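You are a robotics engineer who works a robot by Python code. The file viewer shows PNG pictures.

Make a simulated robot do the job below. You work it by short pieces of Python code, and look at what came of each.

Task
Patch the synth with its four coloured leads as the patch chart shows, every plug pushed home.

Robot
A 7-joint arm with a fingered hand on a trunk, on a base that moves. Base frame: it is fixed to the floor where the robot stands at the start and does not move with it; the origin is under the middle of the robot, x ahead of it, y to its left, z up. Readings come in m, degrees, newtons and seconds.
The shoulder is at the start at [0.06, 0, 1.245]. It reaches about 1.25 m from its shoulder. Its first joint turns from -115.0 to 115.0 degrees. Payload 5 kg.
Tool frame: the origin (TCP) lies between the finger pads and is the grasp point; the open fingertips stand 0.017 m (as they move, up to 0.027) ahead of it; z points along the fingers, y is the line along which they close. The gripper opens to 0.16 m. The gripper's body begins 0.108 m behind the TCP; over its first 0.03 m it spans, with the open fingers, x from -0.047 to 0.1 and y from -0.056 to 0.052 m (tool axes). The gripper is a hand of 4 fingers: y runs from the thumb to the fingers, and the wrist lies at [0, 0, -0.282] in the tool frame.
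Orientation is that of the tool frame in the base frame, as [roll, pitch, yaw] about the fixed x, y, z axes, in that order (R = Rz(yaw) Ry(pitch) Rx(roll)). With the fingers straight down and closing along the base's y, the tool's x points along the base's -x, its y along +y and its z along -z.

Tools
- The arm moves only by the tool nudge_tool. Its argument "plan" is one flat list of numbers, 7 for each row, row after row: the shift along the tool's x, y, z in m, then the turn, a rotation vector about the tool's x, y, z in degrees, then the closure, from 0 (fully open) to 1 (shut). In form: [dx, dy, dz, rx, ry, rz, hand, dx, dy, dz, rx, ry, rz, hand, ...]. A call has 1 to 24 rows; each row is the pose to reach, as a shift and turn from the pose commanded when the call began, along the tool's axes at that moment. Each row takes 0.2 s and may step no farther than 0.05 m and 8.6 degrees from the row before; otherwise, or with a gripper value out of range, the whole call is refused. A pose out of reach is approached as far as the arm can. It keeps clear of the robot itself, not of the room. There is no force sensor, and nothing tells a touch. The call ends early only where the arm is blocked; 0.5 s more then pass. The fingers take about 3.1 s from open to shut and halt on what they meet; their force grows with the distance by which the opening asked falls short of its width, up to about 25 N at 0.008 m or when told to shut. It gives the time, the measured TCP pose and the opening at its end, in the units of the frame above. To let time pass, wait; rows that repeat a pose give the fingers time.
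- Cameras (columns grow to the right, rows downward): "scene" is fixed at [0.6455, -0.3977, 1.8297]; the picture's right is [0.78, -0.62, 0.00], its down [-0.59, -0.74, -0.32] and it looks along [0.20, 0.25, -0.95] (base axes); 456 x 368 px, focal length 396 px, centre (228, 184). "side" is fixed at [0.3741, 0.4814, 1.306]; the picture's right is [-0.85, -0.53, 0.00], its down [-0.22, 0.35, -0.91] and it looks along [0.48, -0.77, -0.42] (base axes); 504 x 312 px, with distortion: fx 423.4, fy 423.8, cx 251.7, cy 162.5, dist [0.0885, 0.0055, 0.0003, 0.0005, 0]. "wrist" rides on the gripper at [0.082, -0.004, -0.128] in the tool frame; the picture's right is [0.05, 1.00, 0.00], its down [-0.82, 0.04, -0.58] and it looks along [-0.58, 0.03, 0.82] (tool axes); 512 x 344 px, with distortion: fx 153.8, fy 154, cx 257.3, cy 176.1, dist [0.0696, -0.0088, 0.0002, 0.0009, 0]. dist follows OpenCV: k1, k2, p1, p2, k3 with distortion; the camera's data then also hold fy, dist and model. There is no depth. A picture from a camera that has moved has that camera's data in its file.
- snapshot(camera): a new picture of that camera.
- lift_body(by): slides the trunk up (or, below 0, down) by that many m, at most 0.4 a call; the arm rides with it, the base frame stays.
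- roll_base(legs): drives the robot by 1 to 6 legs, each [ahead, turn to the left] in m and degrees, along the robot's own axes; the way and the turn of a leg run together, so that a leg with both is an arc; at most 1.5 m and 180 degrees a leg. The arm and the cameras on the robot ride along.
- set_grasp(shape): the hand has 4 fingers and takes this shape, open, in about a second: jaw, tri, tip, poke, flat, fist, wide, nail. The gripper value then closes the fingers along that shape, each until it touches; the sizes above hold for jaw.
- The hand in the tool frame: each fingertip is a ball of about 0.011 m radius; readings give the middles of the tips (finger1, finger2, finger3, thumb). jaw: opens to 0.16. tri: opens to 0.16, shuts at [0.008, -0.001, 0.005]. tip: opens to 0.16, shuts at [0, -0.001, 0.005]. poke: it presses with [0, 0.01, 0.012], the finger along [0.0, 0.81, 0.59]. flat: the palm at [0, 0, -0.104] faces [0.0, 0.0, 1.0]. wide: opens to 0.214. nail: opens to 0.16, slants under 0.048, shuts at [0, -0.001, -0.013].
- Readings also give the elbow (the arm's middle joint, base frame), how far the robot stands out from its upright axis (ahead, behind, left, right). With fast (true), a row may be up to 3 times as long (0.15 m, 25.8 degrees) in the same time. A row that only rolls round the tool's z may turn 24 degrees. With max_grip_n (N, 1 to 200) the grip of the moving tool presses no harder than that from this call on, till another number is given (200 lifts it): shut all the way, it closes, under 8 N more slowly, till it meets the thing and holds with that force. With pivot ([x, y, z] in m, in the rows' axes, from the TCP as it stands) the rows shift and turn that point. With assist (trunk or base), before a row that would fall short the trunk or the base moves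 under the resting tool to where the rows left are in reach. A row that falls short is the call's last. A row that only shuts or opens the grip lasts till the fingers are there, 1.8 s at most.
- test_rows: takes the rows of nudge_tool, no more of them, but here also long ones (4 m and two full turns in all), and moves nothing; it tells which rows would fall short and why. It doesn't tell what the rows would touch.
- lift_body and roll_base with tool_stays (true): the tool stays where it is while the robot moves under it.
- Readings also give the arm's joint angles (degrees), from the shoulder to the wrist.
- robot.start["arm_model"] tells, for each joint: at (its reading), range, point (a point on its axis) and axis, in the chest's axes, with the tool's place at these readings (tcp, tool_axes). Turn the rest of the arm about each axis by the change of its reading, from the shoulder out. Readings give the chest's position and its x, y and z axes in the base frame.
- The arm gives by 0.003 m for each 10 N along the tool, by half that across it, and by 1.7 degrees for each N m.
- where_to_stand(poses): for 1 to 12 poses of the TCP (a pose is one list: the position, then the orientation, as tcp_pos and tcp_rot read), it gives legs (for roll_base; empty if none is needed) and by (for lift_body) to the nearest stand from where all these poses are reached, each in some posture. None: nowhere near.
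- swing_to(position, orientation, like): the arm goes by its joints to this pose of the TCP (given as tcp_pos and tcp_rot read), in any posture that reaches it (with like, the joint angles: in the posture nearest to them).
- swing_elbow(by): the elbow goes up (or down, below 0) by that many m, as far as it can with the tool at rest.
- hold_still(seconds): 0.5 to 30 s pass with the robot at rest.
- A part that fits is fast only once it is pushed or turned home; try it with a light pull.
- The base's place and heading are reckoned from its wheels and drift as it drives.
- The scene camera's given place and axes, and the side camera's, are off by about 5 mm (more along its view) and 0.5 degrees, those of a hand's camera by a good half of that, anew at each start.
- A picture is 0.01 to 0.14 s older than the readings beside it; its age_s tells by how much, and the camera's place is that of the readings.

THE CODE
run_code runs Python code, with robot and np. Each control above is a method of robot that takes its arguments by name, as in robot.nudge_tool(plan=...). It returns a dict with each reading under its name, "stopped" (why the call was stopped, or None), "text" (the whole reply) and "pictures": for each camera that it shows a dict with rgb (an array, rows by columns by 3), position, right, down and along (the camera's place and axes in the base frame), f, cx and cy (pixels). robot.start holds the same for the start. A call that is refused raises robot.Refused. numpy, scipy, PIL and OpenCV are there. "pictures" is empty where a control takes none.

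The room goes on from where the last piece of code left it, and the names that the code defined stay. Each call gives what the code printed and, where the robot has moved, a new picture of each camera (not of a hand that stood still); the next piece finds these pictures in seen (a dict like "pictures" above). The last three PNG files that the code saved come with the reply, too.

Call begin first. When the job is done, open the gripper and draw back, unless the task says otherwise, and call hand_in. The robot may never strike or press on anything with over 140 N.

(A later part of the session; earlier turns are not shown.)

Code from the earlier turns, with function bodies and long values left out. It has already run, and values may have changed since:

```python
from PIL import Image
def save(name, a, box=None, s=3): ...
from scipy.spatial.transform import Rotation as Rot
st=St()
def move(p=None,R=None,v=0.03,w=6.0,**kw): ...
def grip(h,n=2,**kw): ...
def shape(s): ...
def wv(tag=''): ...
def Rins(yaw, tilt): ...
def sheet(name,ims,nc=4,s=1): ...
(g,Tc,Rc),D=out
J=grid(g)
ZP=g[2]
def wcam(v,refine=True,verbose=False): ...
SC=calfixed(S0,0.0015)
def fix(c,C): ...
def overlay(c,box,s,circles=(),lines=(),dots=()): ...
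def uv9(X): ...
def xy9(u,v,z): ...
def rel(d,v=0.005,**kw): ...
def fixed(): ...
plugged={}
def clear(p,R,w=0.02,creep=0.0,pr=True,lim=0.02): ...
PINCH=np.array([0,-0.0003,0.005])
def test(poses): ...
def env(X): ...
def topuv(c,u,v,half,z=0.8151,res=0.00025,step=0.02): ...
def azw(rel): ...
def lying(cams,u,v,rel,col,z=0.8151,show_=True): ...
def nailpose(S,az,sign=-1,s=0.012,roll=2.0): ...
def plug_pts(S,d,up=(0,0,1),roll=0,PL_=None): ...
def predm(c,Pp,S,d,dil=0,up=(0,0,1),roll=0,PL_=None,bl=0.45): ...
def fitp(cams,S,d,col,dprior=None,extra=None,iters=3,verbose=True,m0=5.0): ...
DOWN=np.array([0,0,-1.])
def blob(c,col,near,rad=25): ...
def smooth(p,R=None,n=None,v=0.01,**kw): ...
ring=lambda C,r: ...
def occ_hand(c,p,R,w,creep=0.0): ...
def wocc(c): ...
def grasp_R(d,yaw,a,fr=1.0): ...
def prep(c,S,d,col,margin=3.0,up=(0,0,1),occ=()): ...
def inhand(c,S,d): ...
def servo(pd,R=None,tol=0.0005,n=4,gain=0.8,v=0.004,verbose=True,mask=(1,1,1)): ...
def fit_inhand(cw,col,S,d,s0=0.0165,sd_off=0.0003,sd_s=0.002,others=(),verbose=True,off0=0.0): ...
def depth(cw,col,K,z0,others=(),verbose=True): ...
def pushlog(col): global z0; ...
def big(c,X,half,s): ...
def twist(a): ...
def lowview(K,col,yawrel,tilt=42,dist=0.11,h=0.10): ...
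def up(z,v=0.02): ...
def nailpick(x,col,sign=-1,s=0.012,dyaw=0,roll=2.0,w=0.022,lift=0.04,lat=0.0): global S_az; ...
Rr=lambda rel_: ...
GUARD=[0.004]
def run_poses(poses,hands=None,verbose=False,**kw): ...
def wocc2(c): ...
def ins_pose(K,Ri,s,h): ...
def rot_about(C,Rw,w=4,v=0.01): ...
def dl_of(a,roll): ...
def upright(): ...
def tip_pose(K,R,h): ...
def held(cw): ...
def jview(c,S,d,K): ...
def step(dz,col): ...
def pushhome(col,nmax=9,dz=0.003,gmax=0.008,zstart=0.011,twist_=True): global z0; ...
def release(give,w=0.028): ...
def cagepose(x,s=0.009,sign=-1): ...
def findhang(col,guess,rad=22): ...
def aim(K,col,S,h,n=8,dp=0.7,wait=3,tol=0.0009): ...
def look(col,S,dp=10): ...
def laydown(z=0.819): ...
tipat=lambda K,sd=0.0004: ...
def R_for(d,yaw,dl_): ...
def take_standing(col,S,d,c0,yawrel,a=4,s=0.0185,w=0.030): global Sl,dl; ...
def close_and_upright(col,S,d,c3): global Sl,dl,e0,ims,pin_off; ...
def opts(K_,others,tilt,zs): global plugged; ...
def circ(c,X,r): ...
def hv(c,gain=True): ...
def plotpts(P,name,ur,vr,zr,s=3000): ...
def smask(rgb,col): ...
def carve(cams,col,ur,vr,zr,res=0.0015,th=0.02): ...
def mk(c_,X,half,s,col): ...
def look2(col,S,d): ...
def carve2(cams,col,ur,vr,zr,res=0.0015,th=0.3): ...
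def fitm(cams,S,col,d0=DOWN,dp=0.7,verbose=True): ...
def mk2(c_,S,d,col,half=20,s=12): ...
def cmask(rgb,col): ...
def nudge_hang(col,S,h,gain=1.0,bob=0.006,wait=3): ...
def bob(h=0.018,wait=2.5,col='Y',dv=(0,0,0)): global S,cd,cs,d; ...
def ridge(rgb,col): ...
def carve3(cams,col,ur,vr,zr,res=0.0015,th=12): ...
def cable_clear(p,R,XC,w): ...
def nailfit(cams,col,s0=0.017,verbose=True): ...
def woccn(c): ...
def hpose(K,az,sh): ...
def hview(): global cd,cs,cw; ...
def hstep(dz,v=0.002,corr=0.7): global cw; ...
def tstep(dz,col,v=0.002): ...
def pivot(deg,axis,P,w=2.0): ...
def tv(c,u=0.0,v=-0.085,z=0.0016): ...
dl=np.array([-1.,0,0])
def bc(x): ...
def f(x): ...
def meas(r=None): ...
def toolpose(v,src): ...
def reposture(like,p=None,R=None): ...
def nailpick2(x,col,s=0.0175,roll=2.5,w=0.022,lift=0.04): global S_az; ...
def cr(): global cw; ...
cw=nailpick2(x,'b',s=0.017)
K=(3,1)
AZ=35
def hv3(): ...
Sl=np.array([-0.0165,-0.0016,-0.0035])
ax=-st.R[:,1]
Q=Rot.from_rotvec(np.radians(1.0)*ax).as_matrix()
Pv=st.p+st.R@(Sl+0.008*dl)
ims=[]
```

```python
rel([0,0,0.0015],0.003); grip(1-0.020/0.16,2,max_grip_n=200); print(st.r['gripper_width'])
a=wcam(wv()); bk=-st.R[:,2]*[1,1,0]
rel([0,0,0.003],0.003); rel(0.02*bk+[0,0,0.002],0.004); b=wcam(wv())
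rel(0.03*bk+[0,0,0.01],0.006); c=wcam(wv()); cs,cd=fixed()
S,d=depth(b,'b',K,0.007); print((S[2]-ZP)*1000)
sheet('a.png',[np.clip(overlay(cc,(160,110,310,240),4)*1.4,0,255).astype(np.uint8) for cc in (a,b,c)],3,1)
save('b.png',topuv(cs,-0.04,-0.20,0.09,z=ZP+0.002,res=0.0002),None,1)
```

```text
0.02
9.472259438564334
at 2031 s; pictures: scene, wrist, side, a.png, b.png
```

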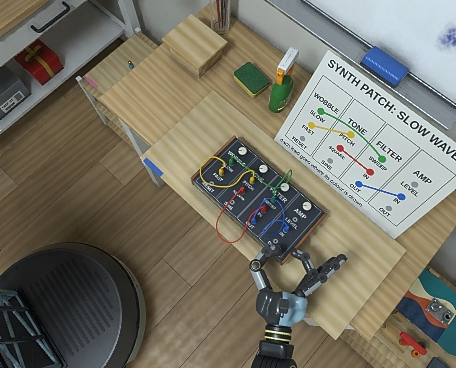

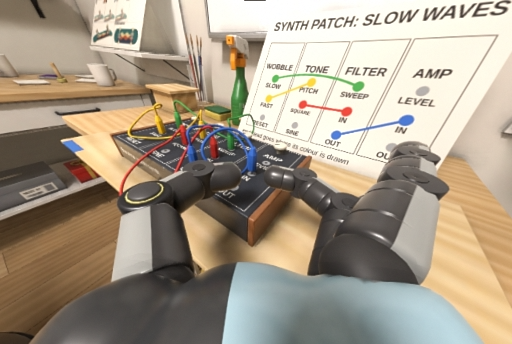

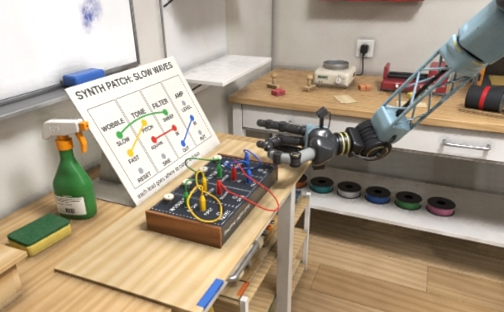

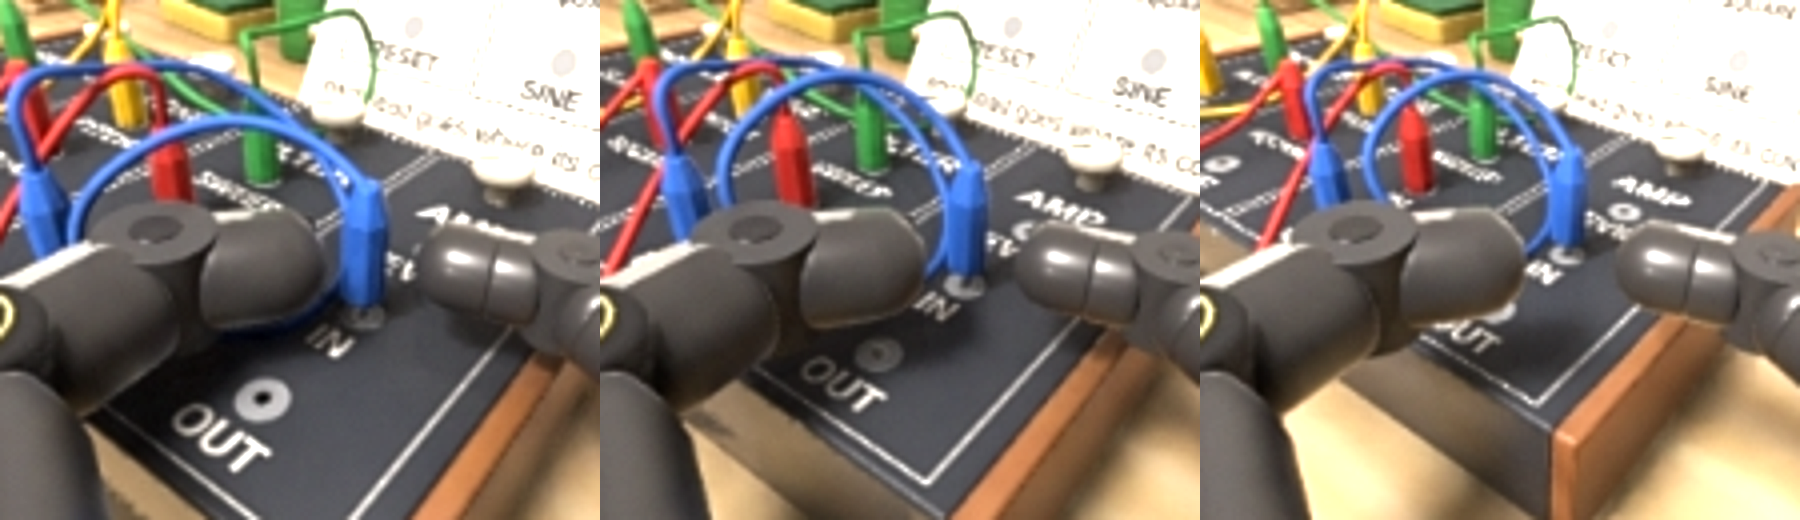

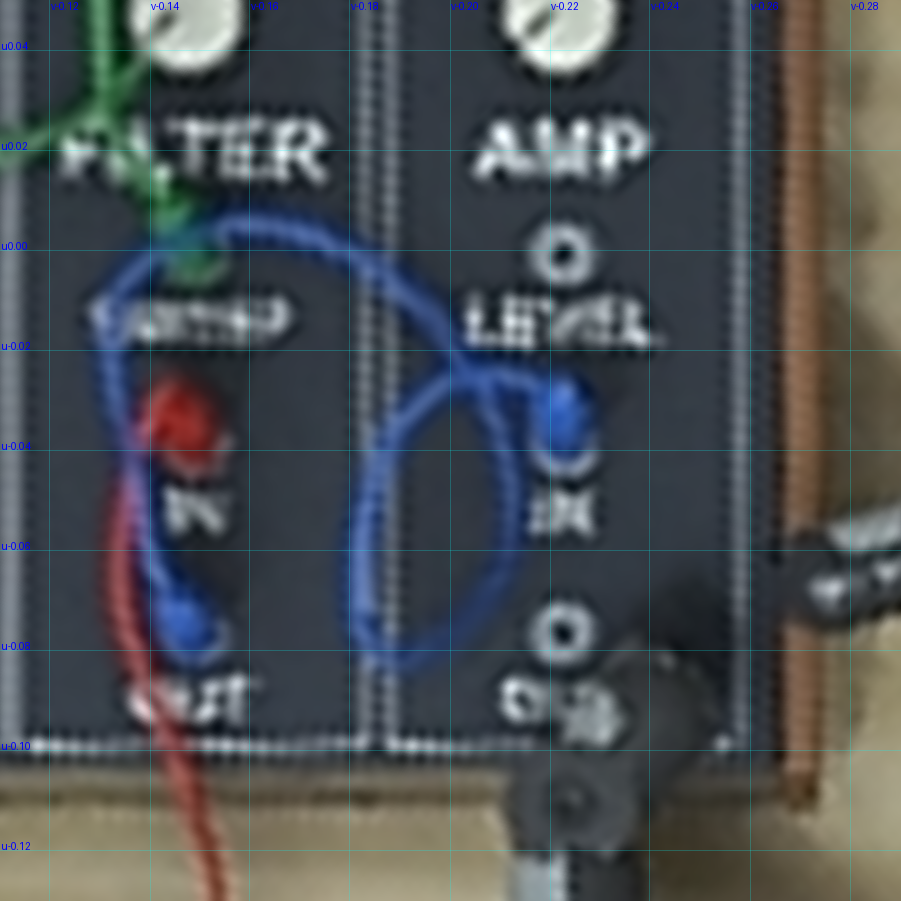

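```python
GUARD[0]=0.0
rel([0,0,0.10],0.015) if False else None
GUARD[0]=None; rel([0,0,0.04],0.01); GUARD[0]=0.004; rel([0,0,0.08],0.02)
pm=xy9(-0.06,-0.25,1.02)
for pp,RR in [(pm,Rins(g[3]+AZ+180,-45)),(pm,Rr(AZ-180)),(pm,Rr(-210)),(pm,Rr(-265))]:
    ok=move(pp,RR,v=0.02,w=6)
    if ok is False: break
print(st.r['joint angles'])
shape('tip'); grip(1-0.026/0.16,2,max_grip_n=200)
Ri=R_for(DOWN,g[3]-265,dl_of(3,-4))
for sh,w,cr_ in((0.007,0.026,0),(0,0.008,1)):
    p=J[K]+[0,0,sh+0.0185]-Ri@(PINCH+[0,0.0005,0]); clear(p,Ri,w,cr_)
p=J[K]+[0,0,0.0075+0.018]-Ri@(PINCH+[0,0.0005,0])
move(p+[0,0,0.075],Ri,v=0.02); move(p+[0,0,0.04],Ri,v=0.01); cw=servo(p+[0,0,0.04]); print(st.r['joint angles'])
ims=[]
for dz in (0.02,0.02):
    rel([0,0,-dz],0.005); st.r=robot.hold_still(seconds=0.5); cw=wcam(wv()); ims.append(np.clip(overlay(cw,(205,110,315,200),6)*1.3,0,255).astype(np.uint8))
cw=servo(p); ims.append(np.clip(overlay(cw,(205,110,315,200),6)*1.3,0,255).astype(np.uint8))
S,d=depth(wocc(cw),'b',K,0.007); print('shoulder',(S[2]-ZP)*1000)
sheet('a.png',ims,3,0.9)
```

```text
[3.0, 52.1, -39.9, 83.1, 36.6, 58.0, 114.8]
{'thumbtip': (12.4, 'synth'), 'fingtip': (15.8, 'synth')}
{'thumbtip': (6.0, 'synth'), 'fingtip': (8.2, 'synth')}
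servo 3 left [-0.06 -0.1  -0.33] n 3
[3.3, 61.0, -36.8, 77.9, 37.7, 58.7, 118.5]
servo 2 left [-0.13  0.37 -0.1 ] n 1
shoulder 7.090816354896723
at 2059 s; pictures: scene, wrist, side, a.png
```

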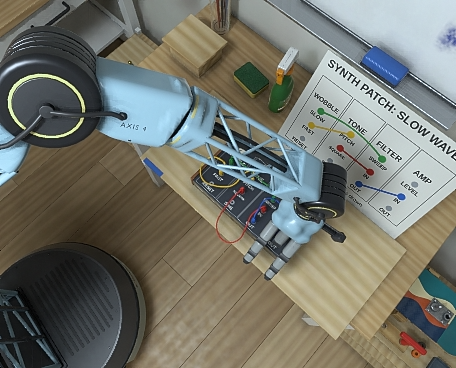

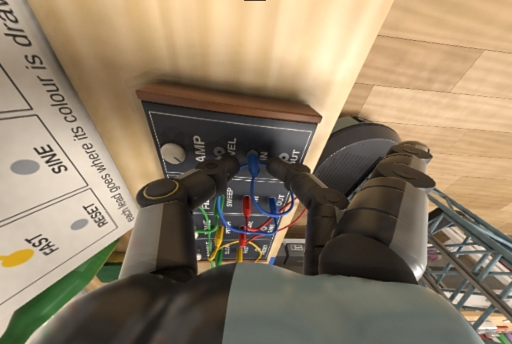

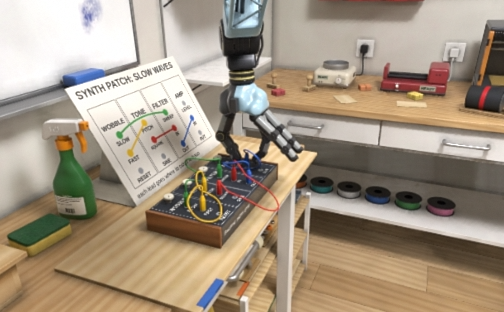

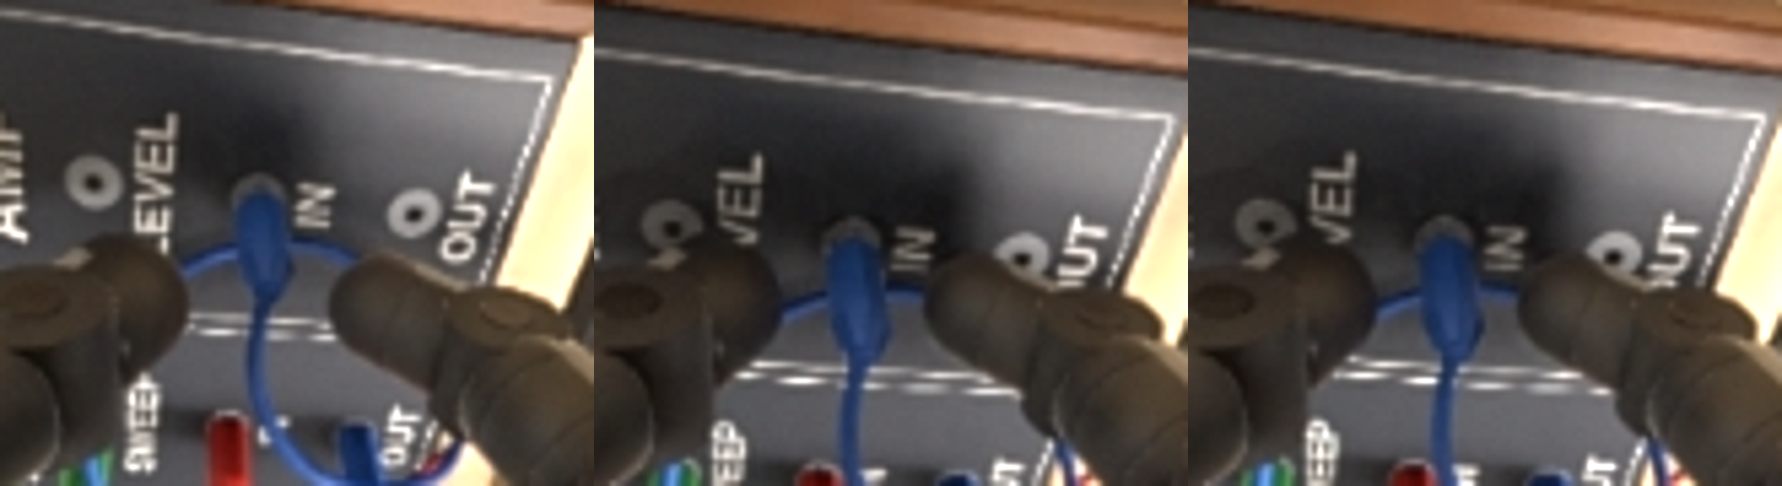

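```python
e0=cw['tool'][0]-st.p
grip(1-0.016/0.16,1); grip(1.0,1,max_grip_n=7); print(st.r['gripper_width']); grip(1.0,2,max_grip_n=22); print(st.r['gripper_width'])
pin_off=-(st.R@[0,0.0005,0])*[1,1,0]; ims=[]
cw,give=pushhome('b',gmax=0.0075,zstart=0.007,dz=0.0025)
sheet('a.png',ims,4,1)
```

```text
0.0077
0.0068
give 0.3 pinch uvz [ 0.4 -0.5 25.9] shoulder 7.4 w 0.0068 n 3
give 1.2 pinch uvz [-0.   0.2 24.3] shoulder 6.8 w 0.0068 n 3
give 1.9 pinch uvz [ 0.3  0.7 22.4] shoulder 5.9 w 0.0068 n 2
give 2.9 pinch uvz [ 0.3 -0.1 21. ] shoulder 3.6 w 0.0069 n 1
give 4.8 pinch uvz [ 0.3 -0.3 20.3] shoulder 3.0 w 0.0072 n 1
give 3.2 pinch uvz [ 0.2  0.1 16.3] shoulder -0.7 w 0.0072 n 1
give 5.0 pinch uvz [ 1.5  0.8 15.5] shoulder 0.2 w 0.0071 n 0
at 2070 s; pictures: scene, wrist, side, a.png
```

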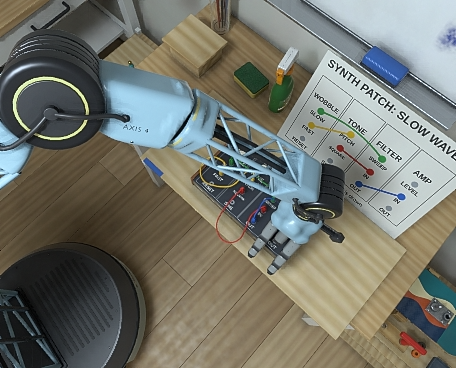

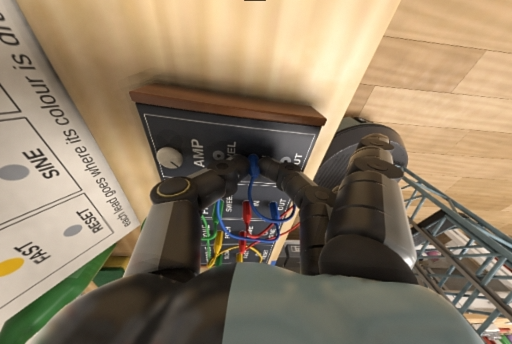

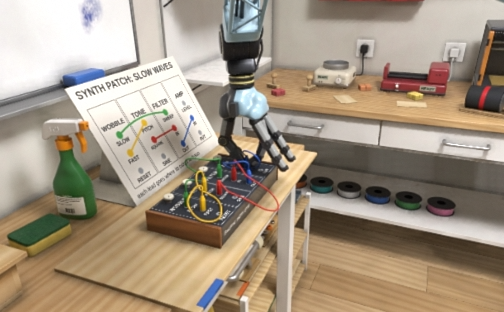

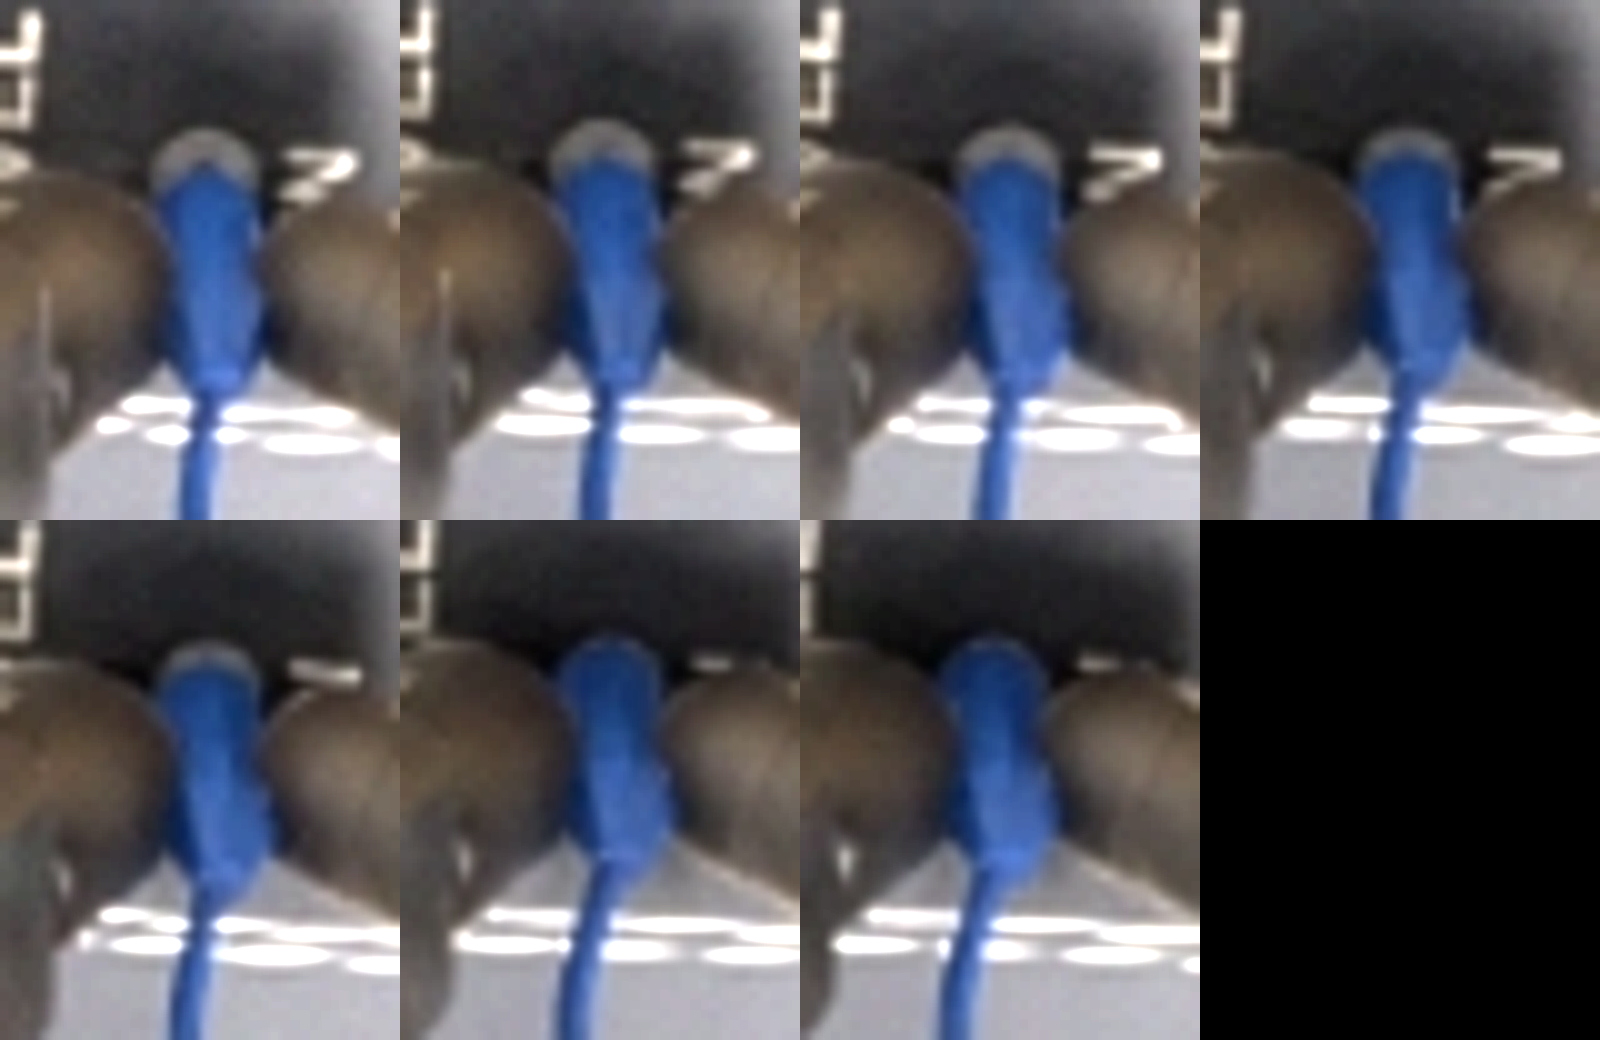

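```python
rel([0,0,-0.001],0.003); st.r=robot.hold_still(seconds=0.5); give+=0.001
release(give,w=0.026); plugged[K]='b'
rel([0,0,0.03],0.005); rel([0,0,0.09],0.012)
cw,S,d=lowview(K,'b',-290,tilt=40,dist=0.10,h=0.10)
save('a.png',np.clip(cw['rgb']*1.3,0,255),(130,20,400,200),5); print(st.r['joint angles'])
```

```text
{'fingtip': (4.1, 'plugs'), 'fing': (13.6, 'plugs')}
(3, 1) shoulder over panel mm 0.8
[20.0, 65.7, -24.1, 73.2, 60.6, 77.9, 124.9]
at 2083 s; pictures: scene, wrist, side, a.png
```

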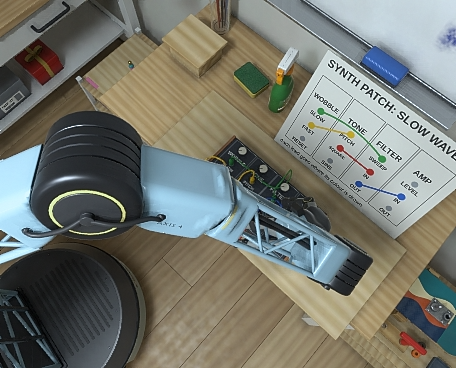

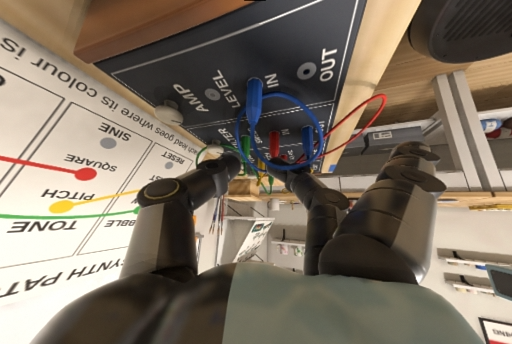

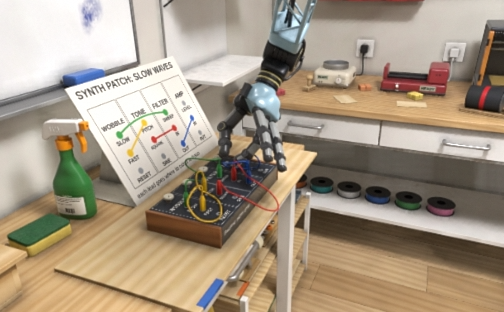

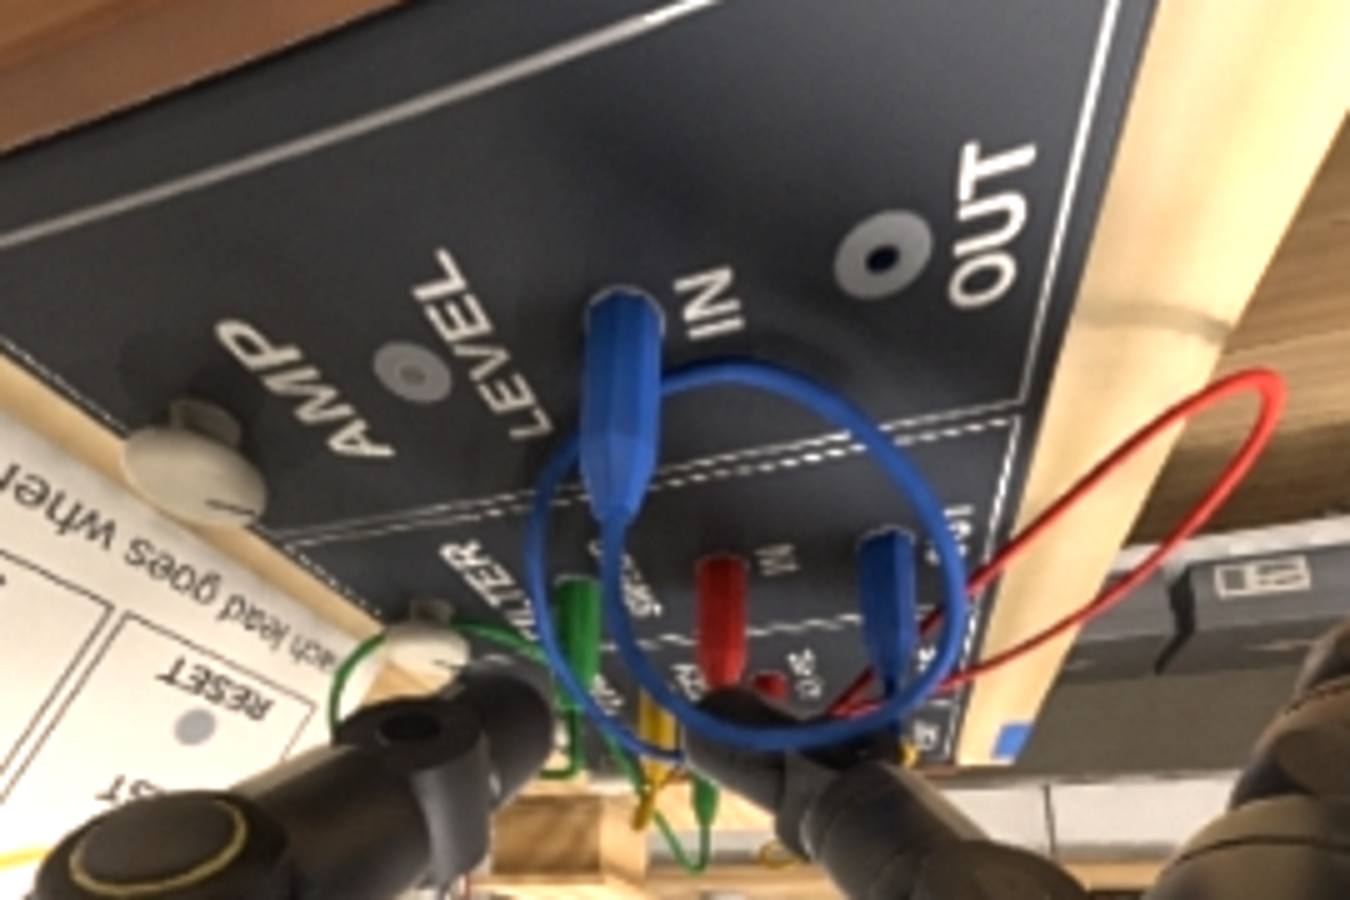

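```python
GUARD[0]=0.0
rel([0,0,0.035],0.005); a=wcam(wv()); GUARD[0]=0.004
rel([0,0,0.06],0.01); b=wcam(wv())
sheet('a.png',[np.clip(overlay(cc,(150,20,400,220),3)*1.3,0,255).astype(np.uint8) for cc in (a,b)],2,1)
```

```text
at 2086 s; pictures: scene, wrist, side, a.png
```

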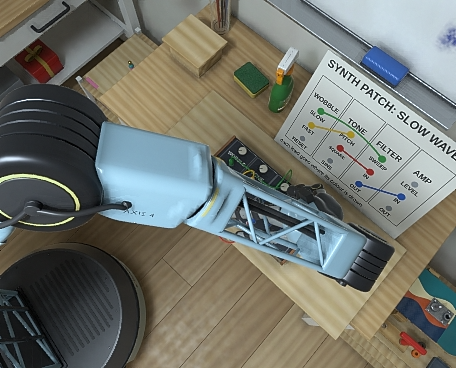

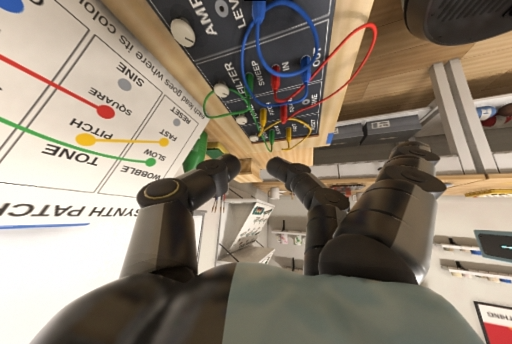

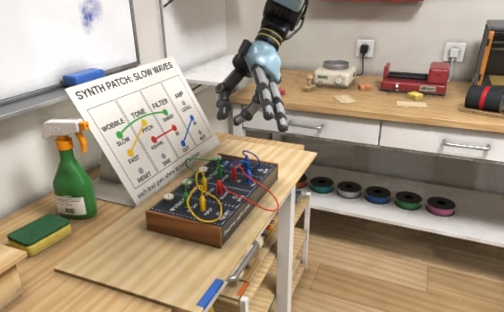

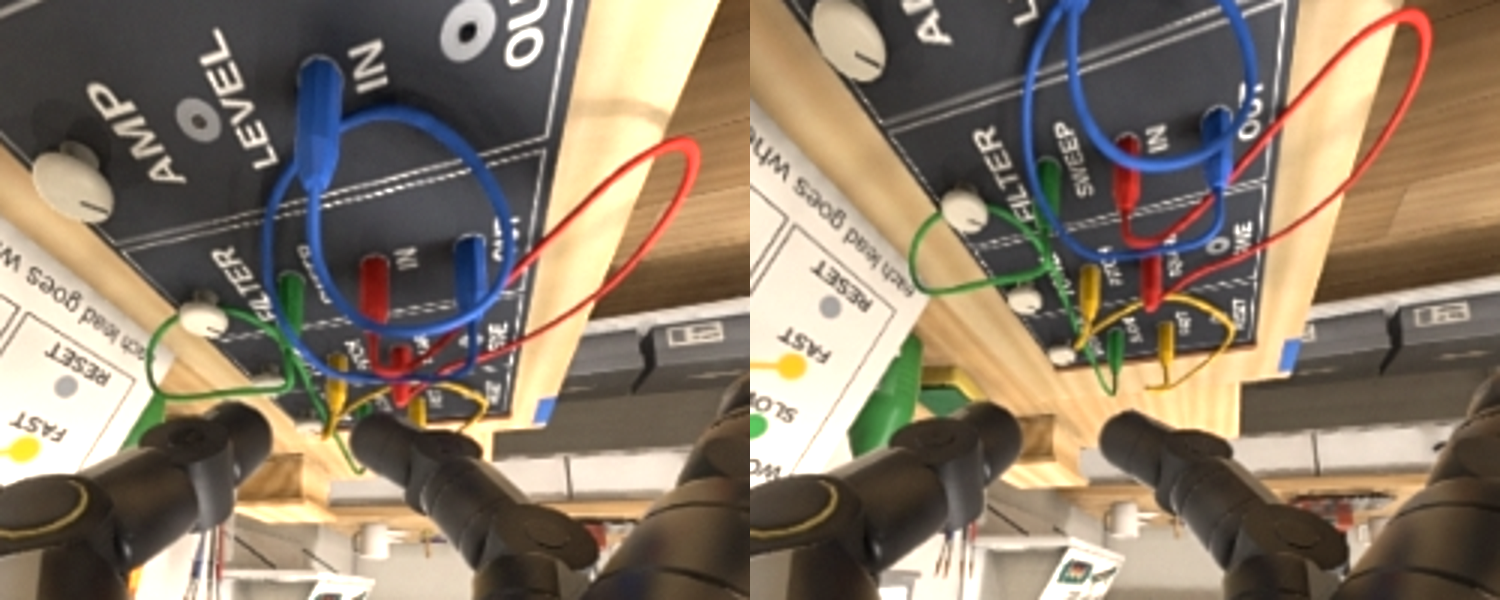

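```python
pm=xy9(-0.10,-0.18,1.08)
for RR in [Rr(-280),Rr(-210),Rr(-140),Rr(-70),Rr(0)]:
    ok=move(pm,RR,v=0.025,w=7)
    if ok is False: break
print(st.r['joint angles'])
fin=[]
for vv in (-0.185,-0.111,-0.037):
    R=Rins(g[3],48); p=xy9(-0.17,vv,ZP+0.125)-R@Tc; o=clear(p,R,0.026,lim=0.05); print('tcp z',p[2])
    move(np.r_[p[:2],max(st.p[2],p[2])],R,v=0.02); move(p,R,v=0.015); st.r=robot.hold_still(seconds=0.6); fin.append(wocc(wcam(wv()))); print(fin[-1]['n'])
ims=[]
for k,col in plugged.items():
    zs=[]
    for c in fin:
        if abs(uv9(c['position'])[1]-uv9(J[k])[1])<0.08:
            S,d=depth(c,col,k,0.001); zs.append(round((S[2]-ZP)*1000,1))
    c=min(fin,key=lambda c:abs(abs(uv9(c['position'])[1]-uv9(J[k])[1])-0.037)); ims.append(jview(c,J[k]+[0,0,0.0005],DOWN,k)[520:]); print(k,col,zs)
sheet('a.png',ims,4,1)
```

```text
[40.2, 36.2, 21.8, 95.0, -16.2, 51.8, -110.6]
{'fingtip': (49.7, 'plugs'), 'idle1': (40.7, 'plugs')}
tcp z 0.9537373630751144
0
{'thumbtip': (48.9, 'plugs'), 'fingtip': (49.7, 'plugs'), 'idle1': (40.7, 'plugs')}
tcp z 0.9537373630751144
1
{'thumbtip': (48.9, 'plugs'), 'fingtip': (49.7, 'plugs')}
tcp z 0.9537373630751144
0
(1, 1) r [np.float64(0.2), np.float64(-1.2)]
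(2, 1) r [np.float64(0.2), np.float64(-1.9)]
(0, 0) g [np.float64(0.7)]
(2, 0) g [np.float64(0.7), np.float64(0.6)]
(0, 1) y [np.float64(0.8)]
(1, 0) y [np.float64(0.8), np.float64(2.0)]
(2, 2) b [np.float64(0.2), np.float64(2.0)]
(3, 1) b [np.float64(-0.4)]
at 2108 s; pictures: scene, wrist, side, a.png
```

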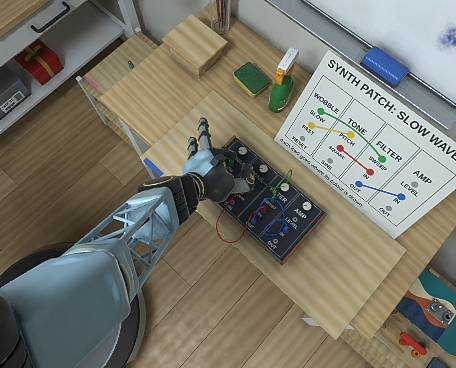

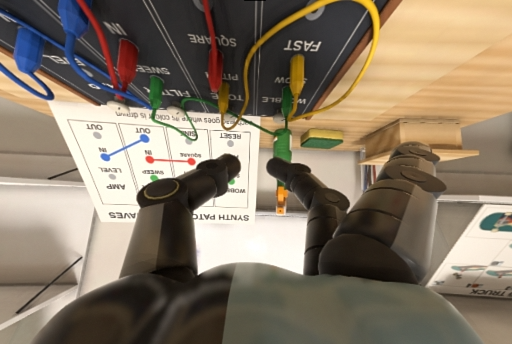

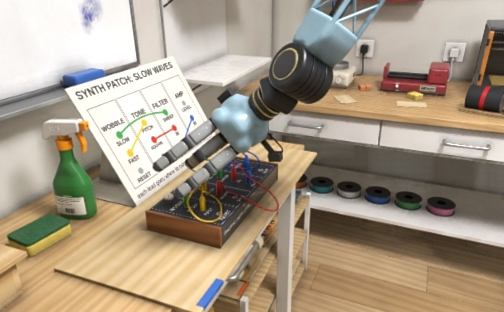

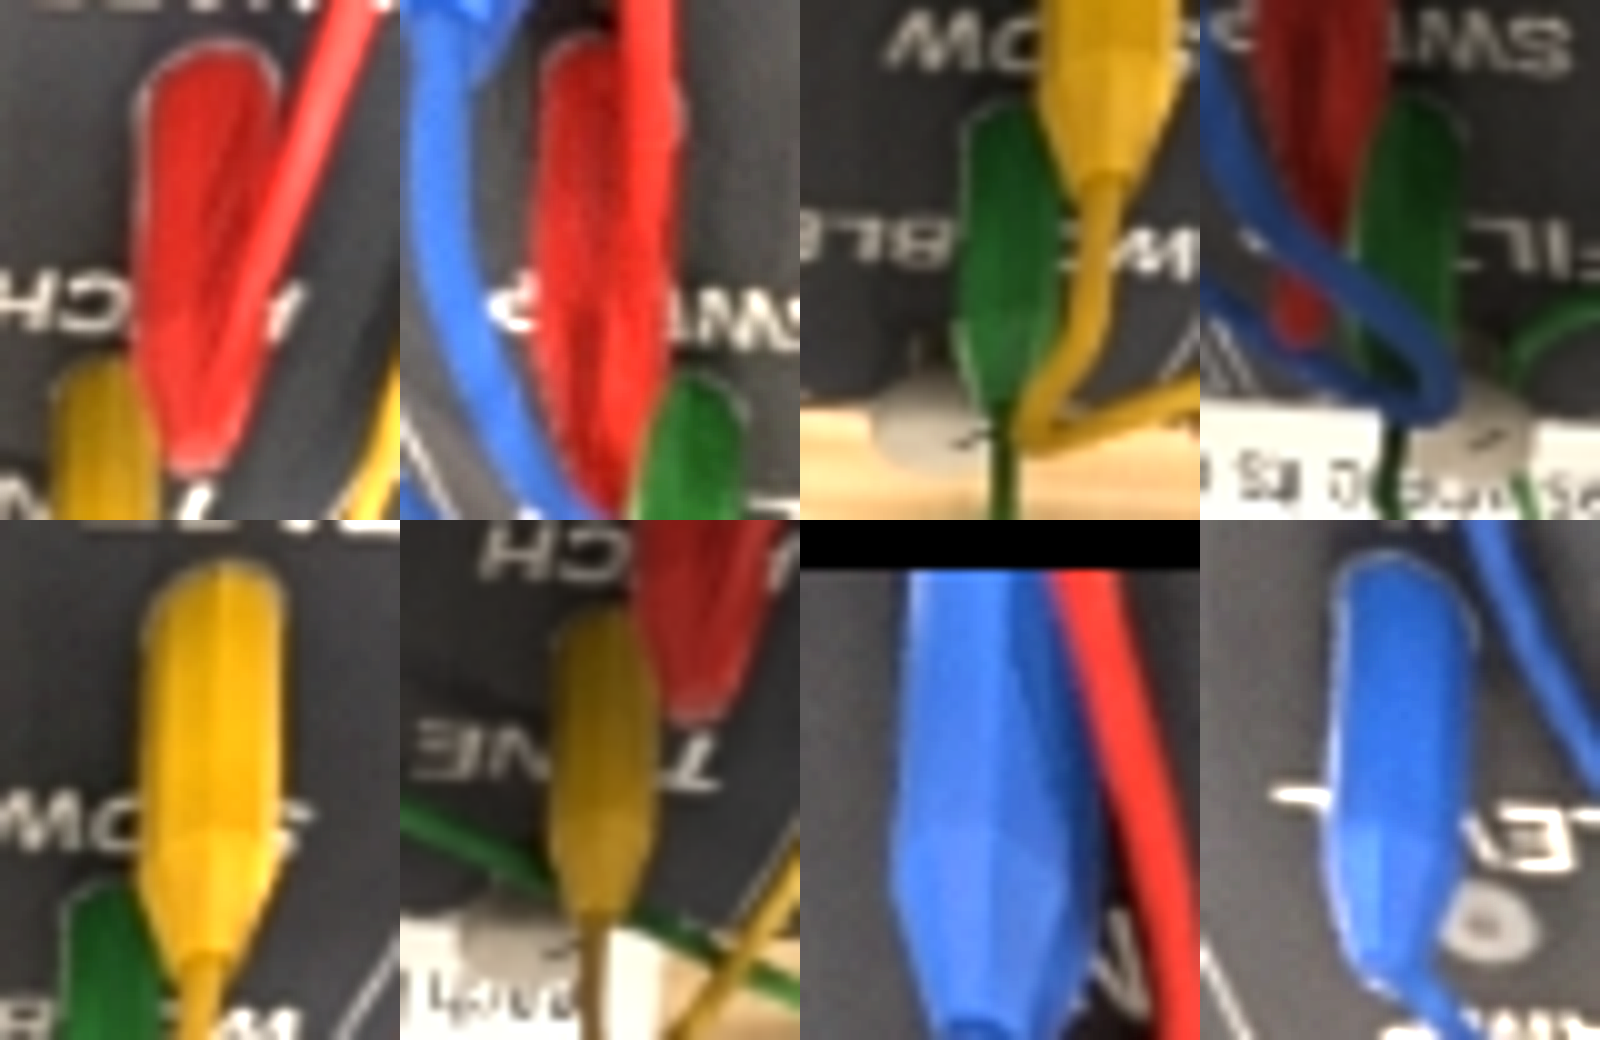

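```python
rel([0,0,0.04],0.015)
R=Rins(g[3]+10,32); p=xy9(-0.185,-0.185,ZP+0.125)-R@Tc; clear(p,R,0.026,lim=0.06)
move(np.r_[p[:2],st.p[2]],R,v=0.02); move(p,R,v=0.012); st.r=robot.hold_still(seconds=0.6); c=wocc(wcam(wv()))
S,d=depth(c,'b',(2,2),0.001); print('n',c['n'],'(2,2) shoulder',(S[2]-ZP)*1000)
save('a.png',np.clip(np.rot90(c['rgb'][0:190,130:420],2)*1.3,0,255),None,4)
rel([0,0,0.08],0.02)
move(xy9(-0.30,-0.40,1.12),Rr(0),v=0.03); shape('jaw'); st.r=robot.hold_still(seconds=3.0); print(st.r['gripper_width'])
cs,cd=fixed(); s0=robot.start['pictures']['scene']['rgb']; d0=robot.start['pictures']['side']['rgb']
box=(150,10,456,300)
save('b.png',np.concatenate([np.array(Image.fromarray(s0).crop(box)),np.array(Image.fromarray(cs['rgb']).crop(box))],1),None,2.6)
save('c.png',np.concatenate([np.clip(topuv(c_,-0.02,-0.11,0.16,z=ZP,res=0.0004,step=1.0)*1.2,0,255) for c_ in (fix({'rgb':s0},SC),cs)],1),None,1)
```

```text
{'thumbtip': (23.4, 'plugs'), 'fingtip': (7.0, 'plugs'), 'thumb': (22.6, 'plugs'), 'fing': (25.3, 'plugs'), 'idle1': (43.1, 'synth'), 'idle3': (47.0, 'plugs')}
n 2 (2,2) shoulder -0.2184597814431921
0.1597
at 2122 s; pictures: scene, wrist, side, a.png, b.png, c.png
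```

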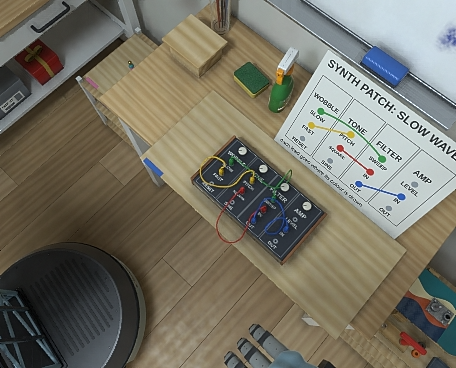

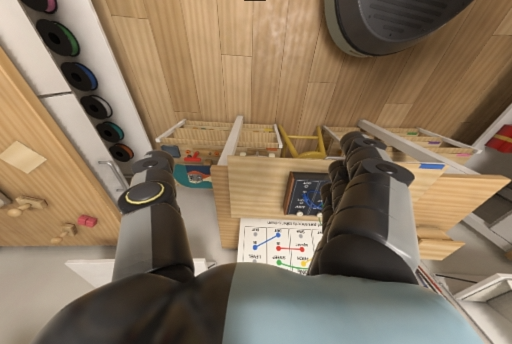

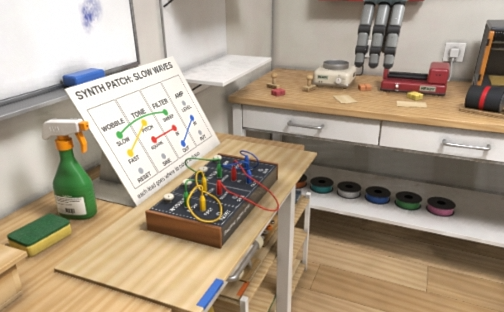

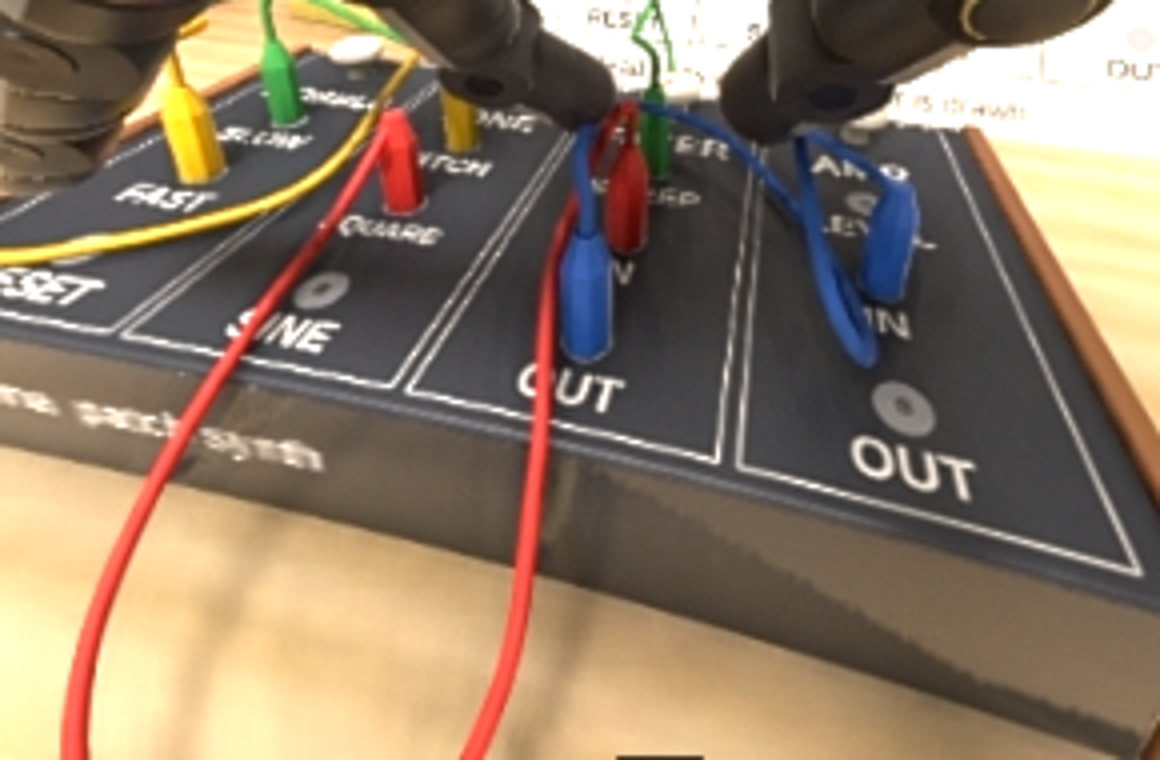

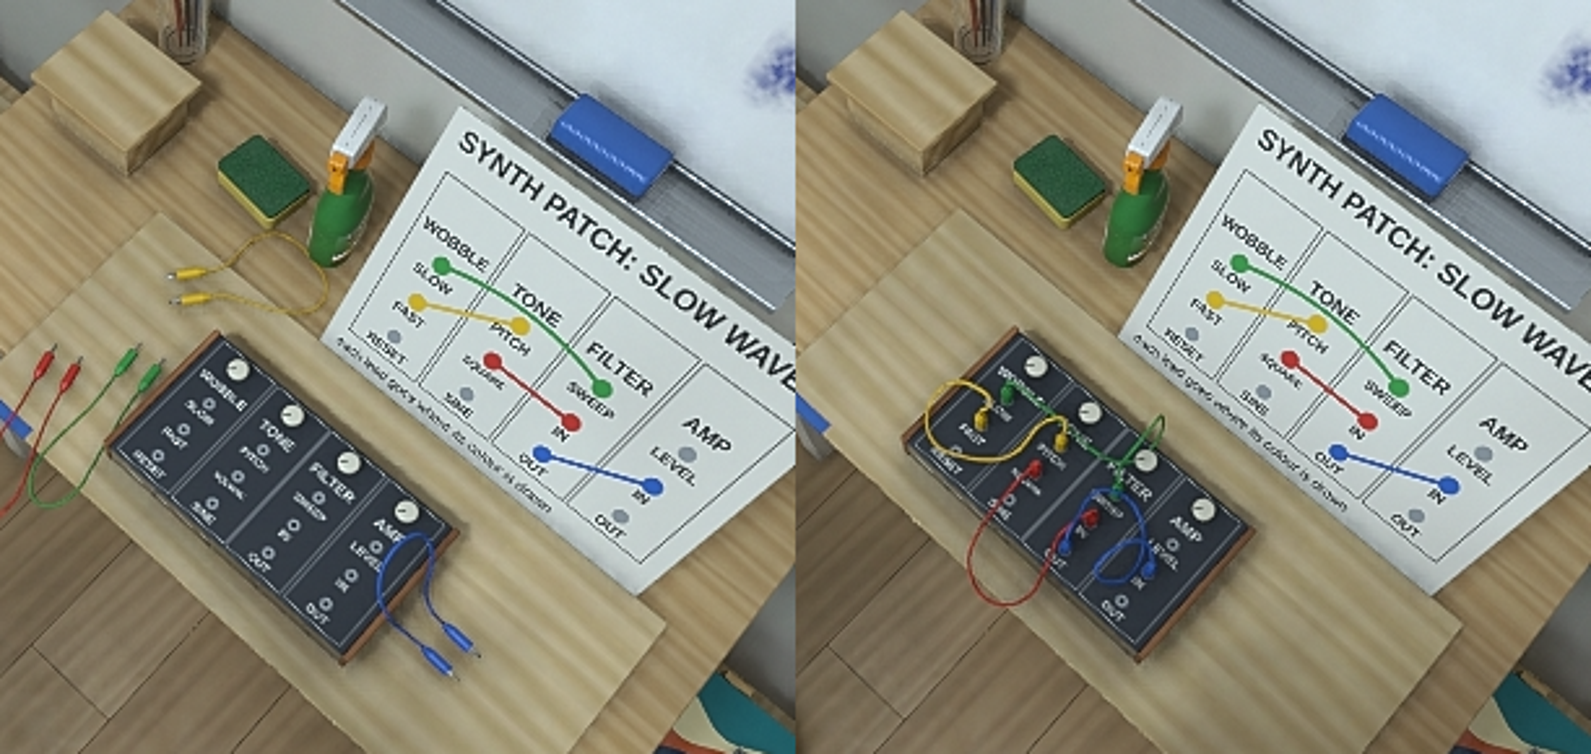

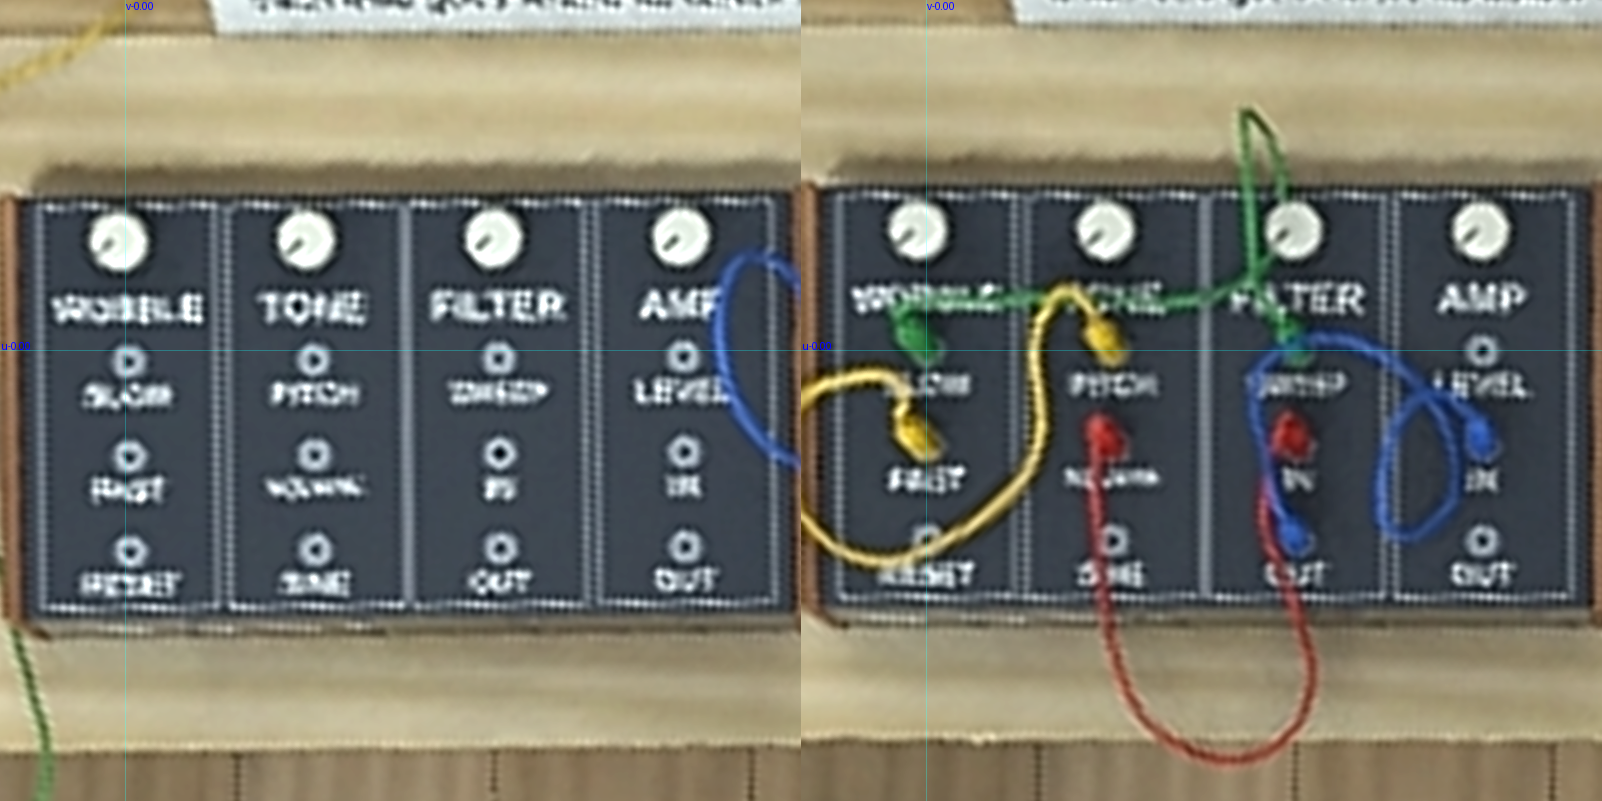

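Request:
hand_in()

```text
Handed in.
```

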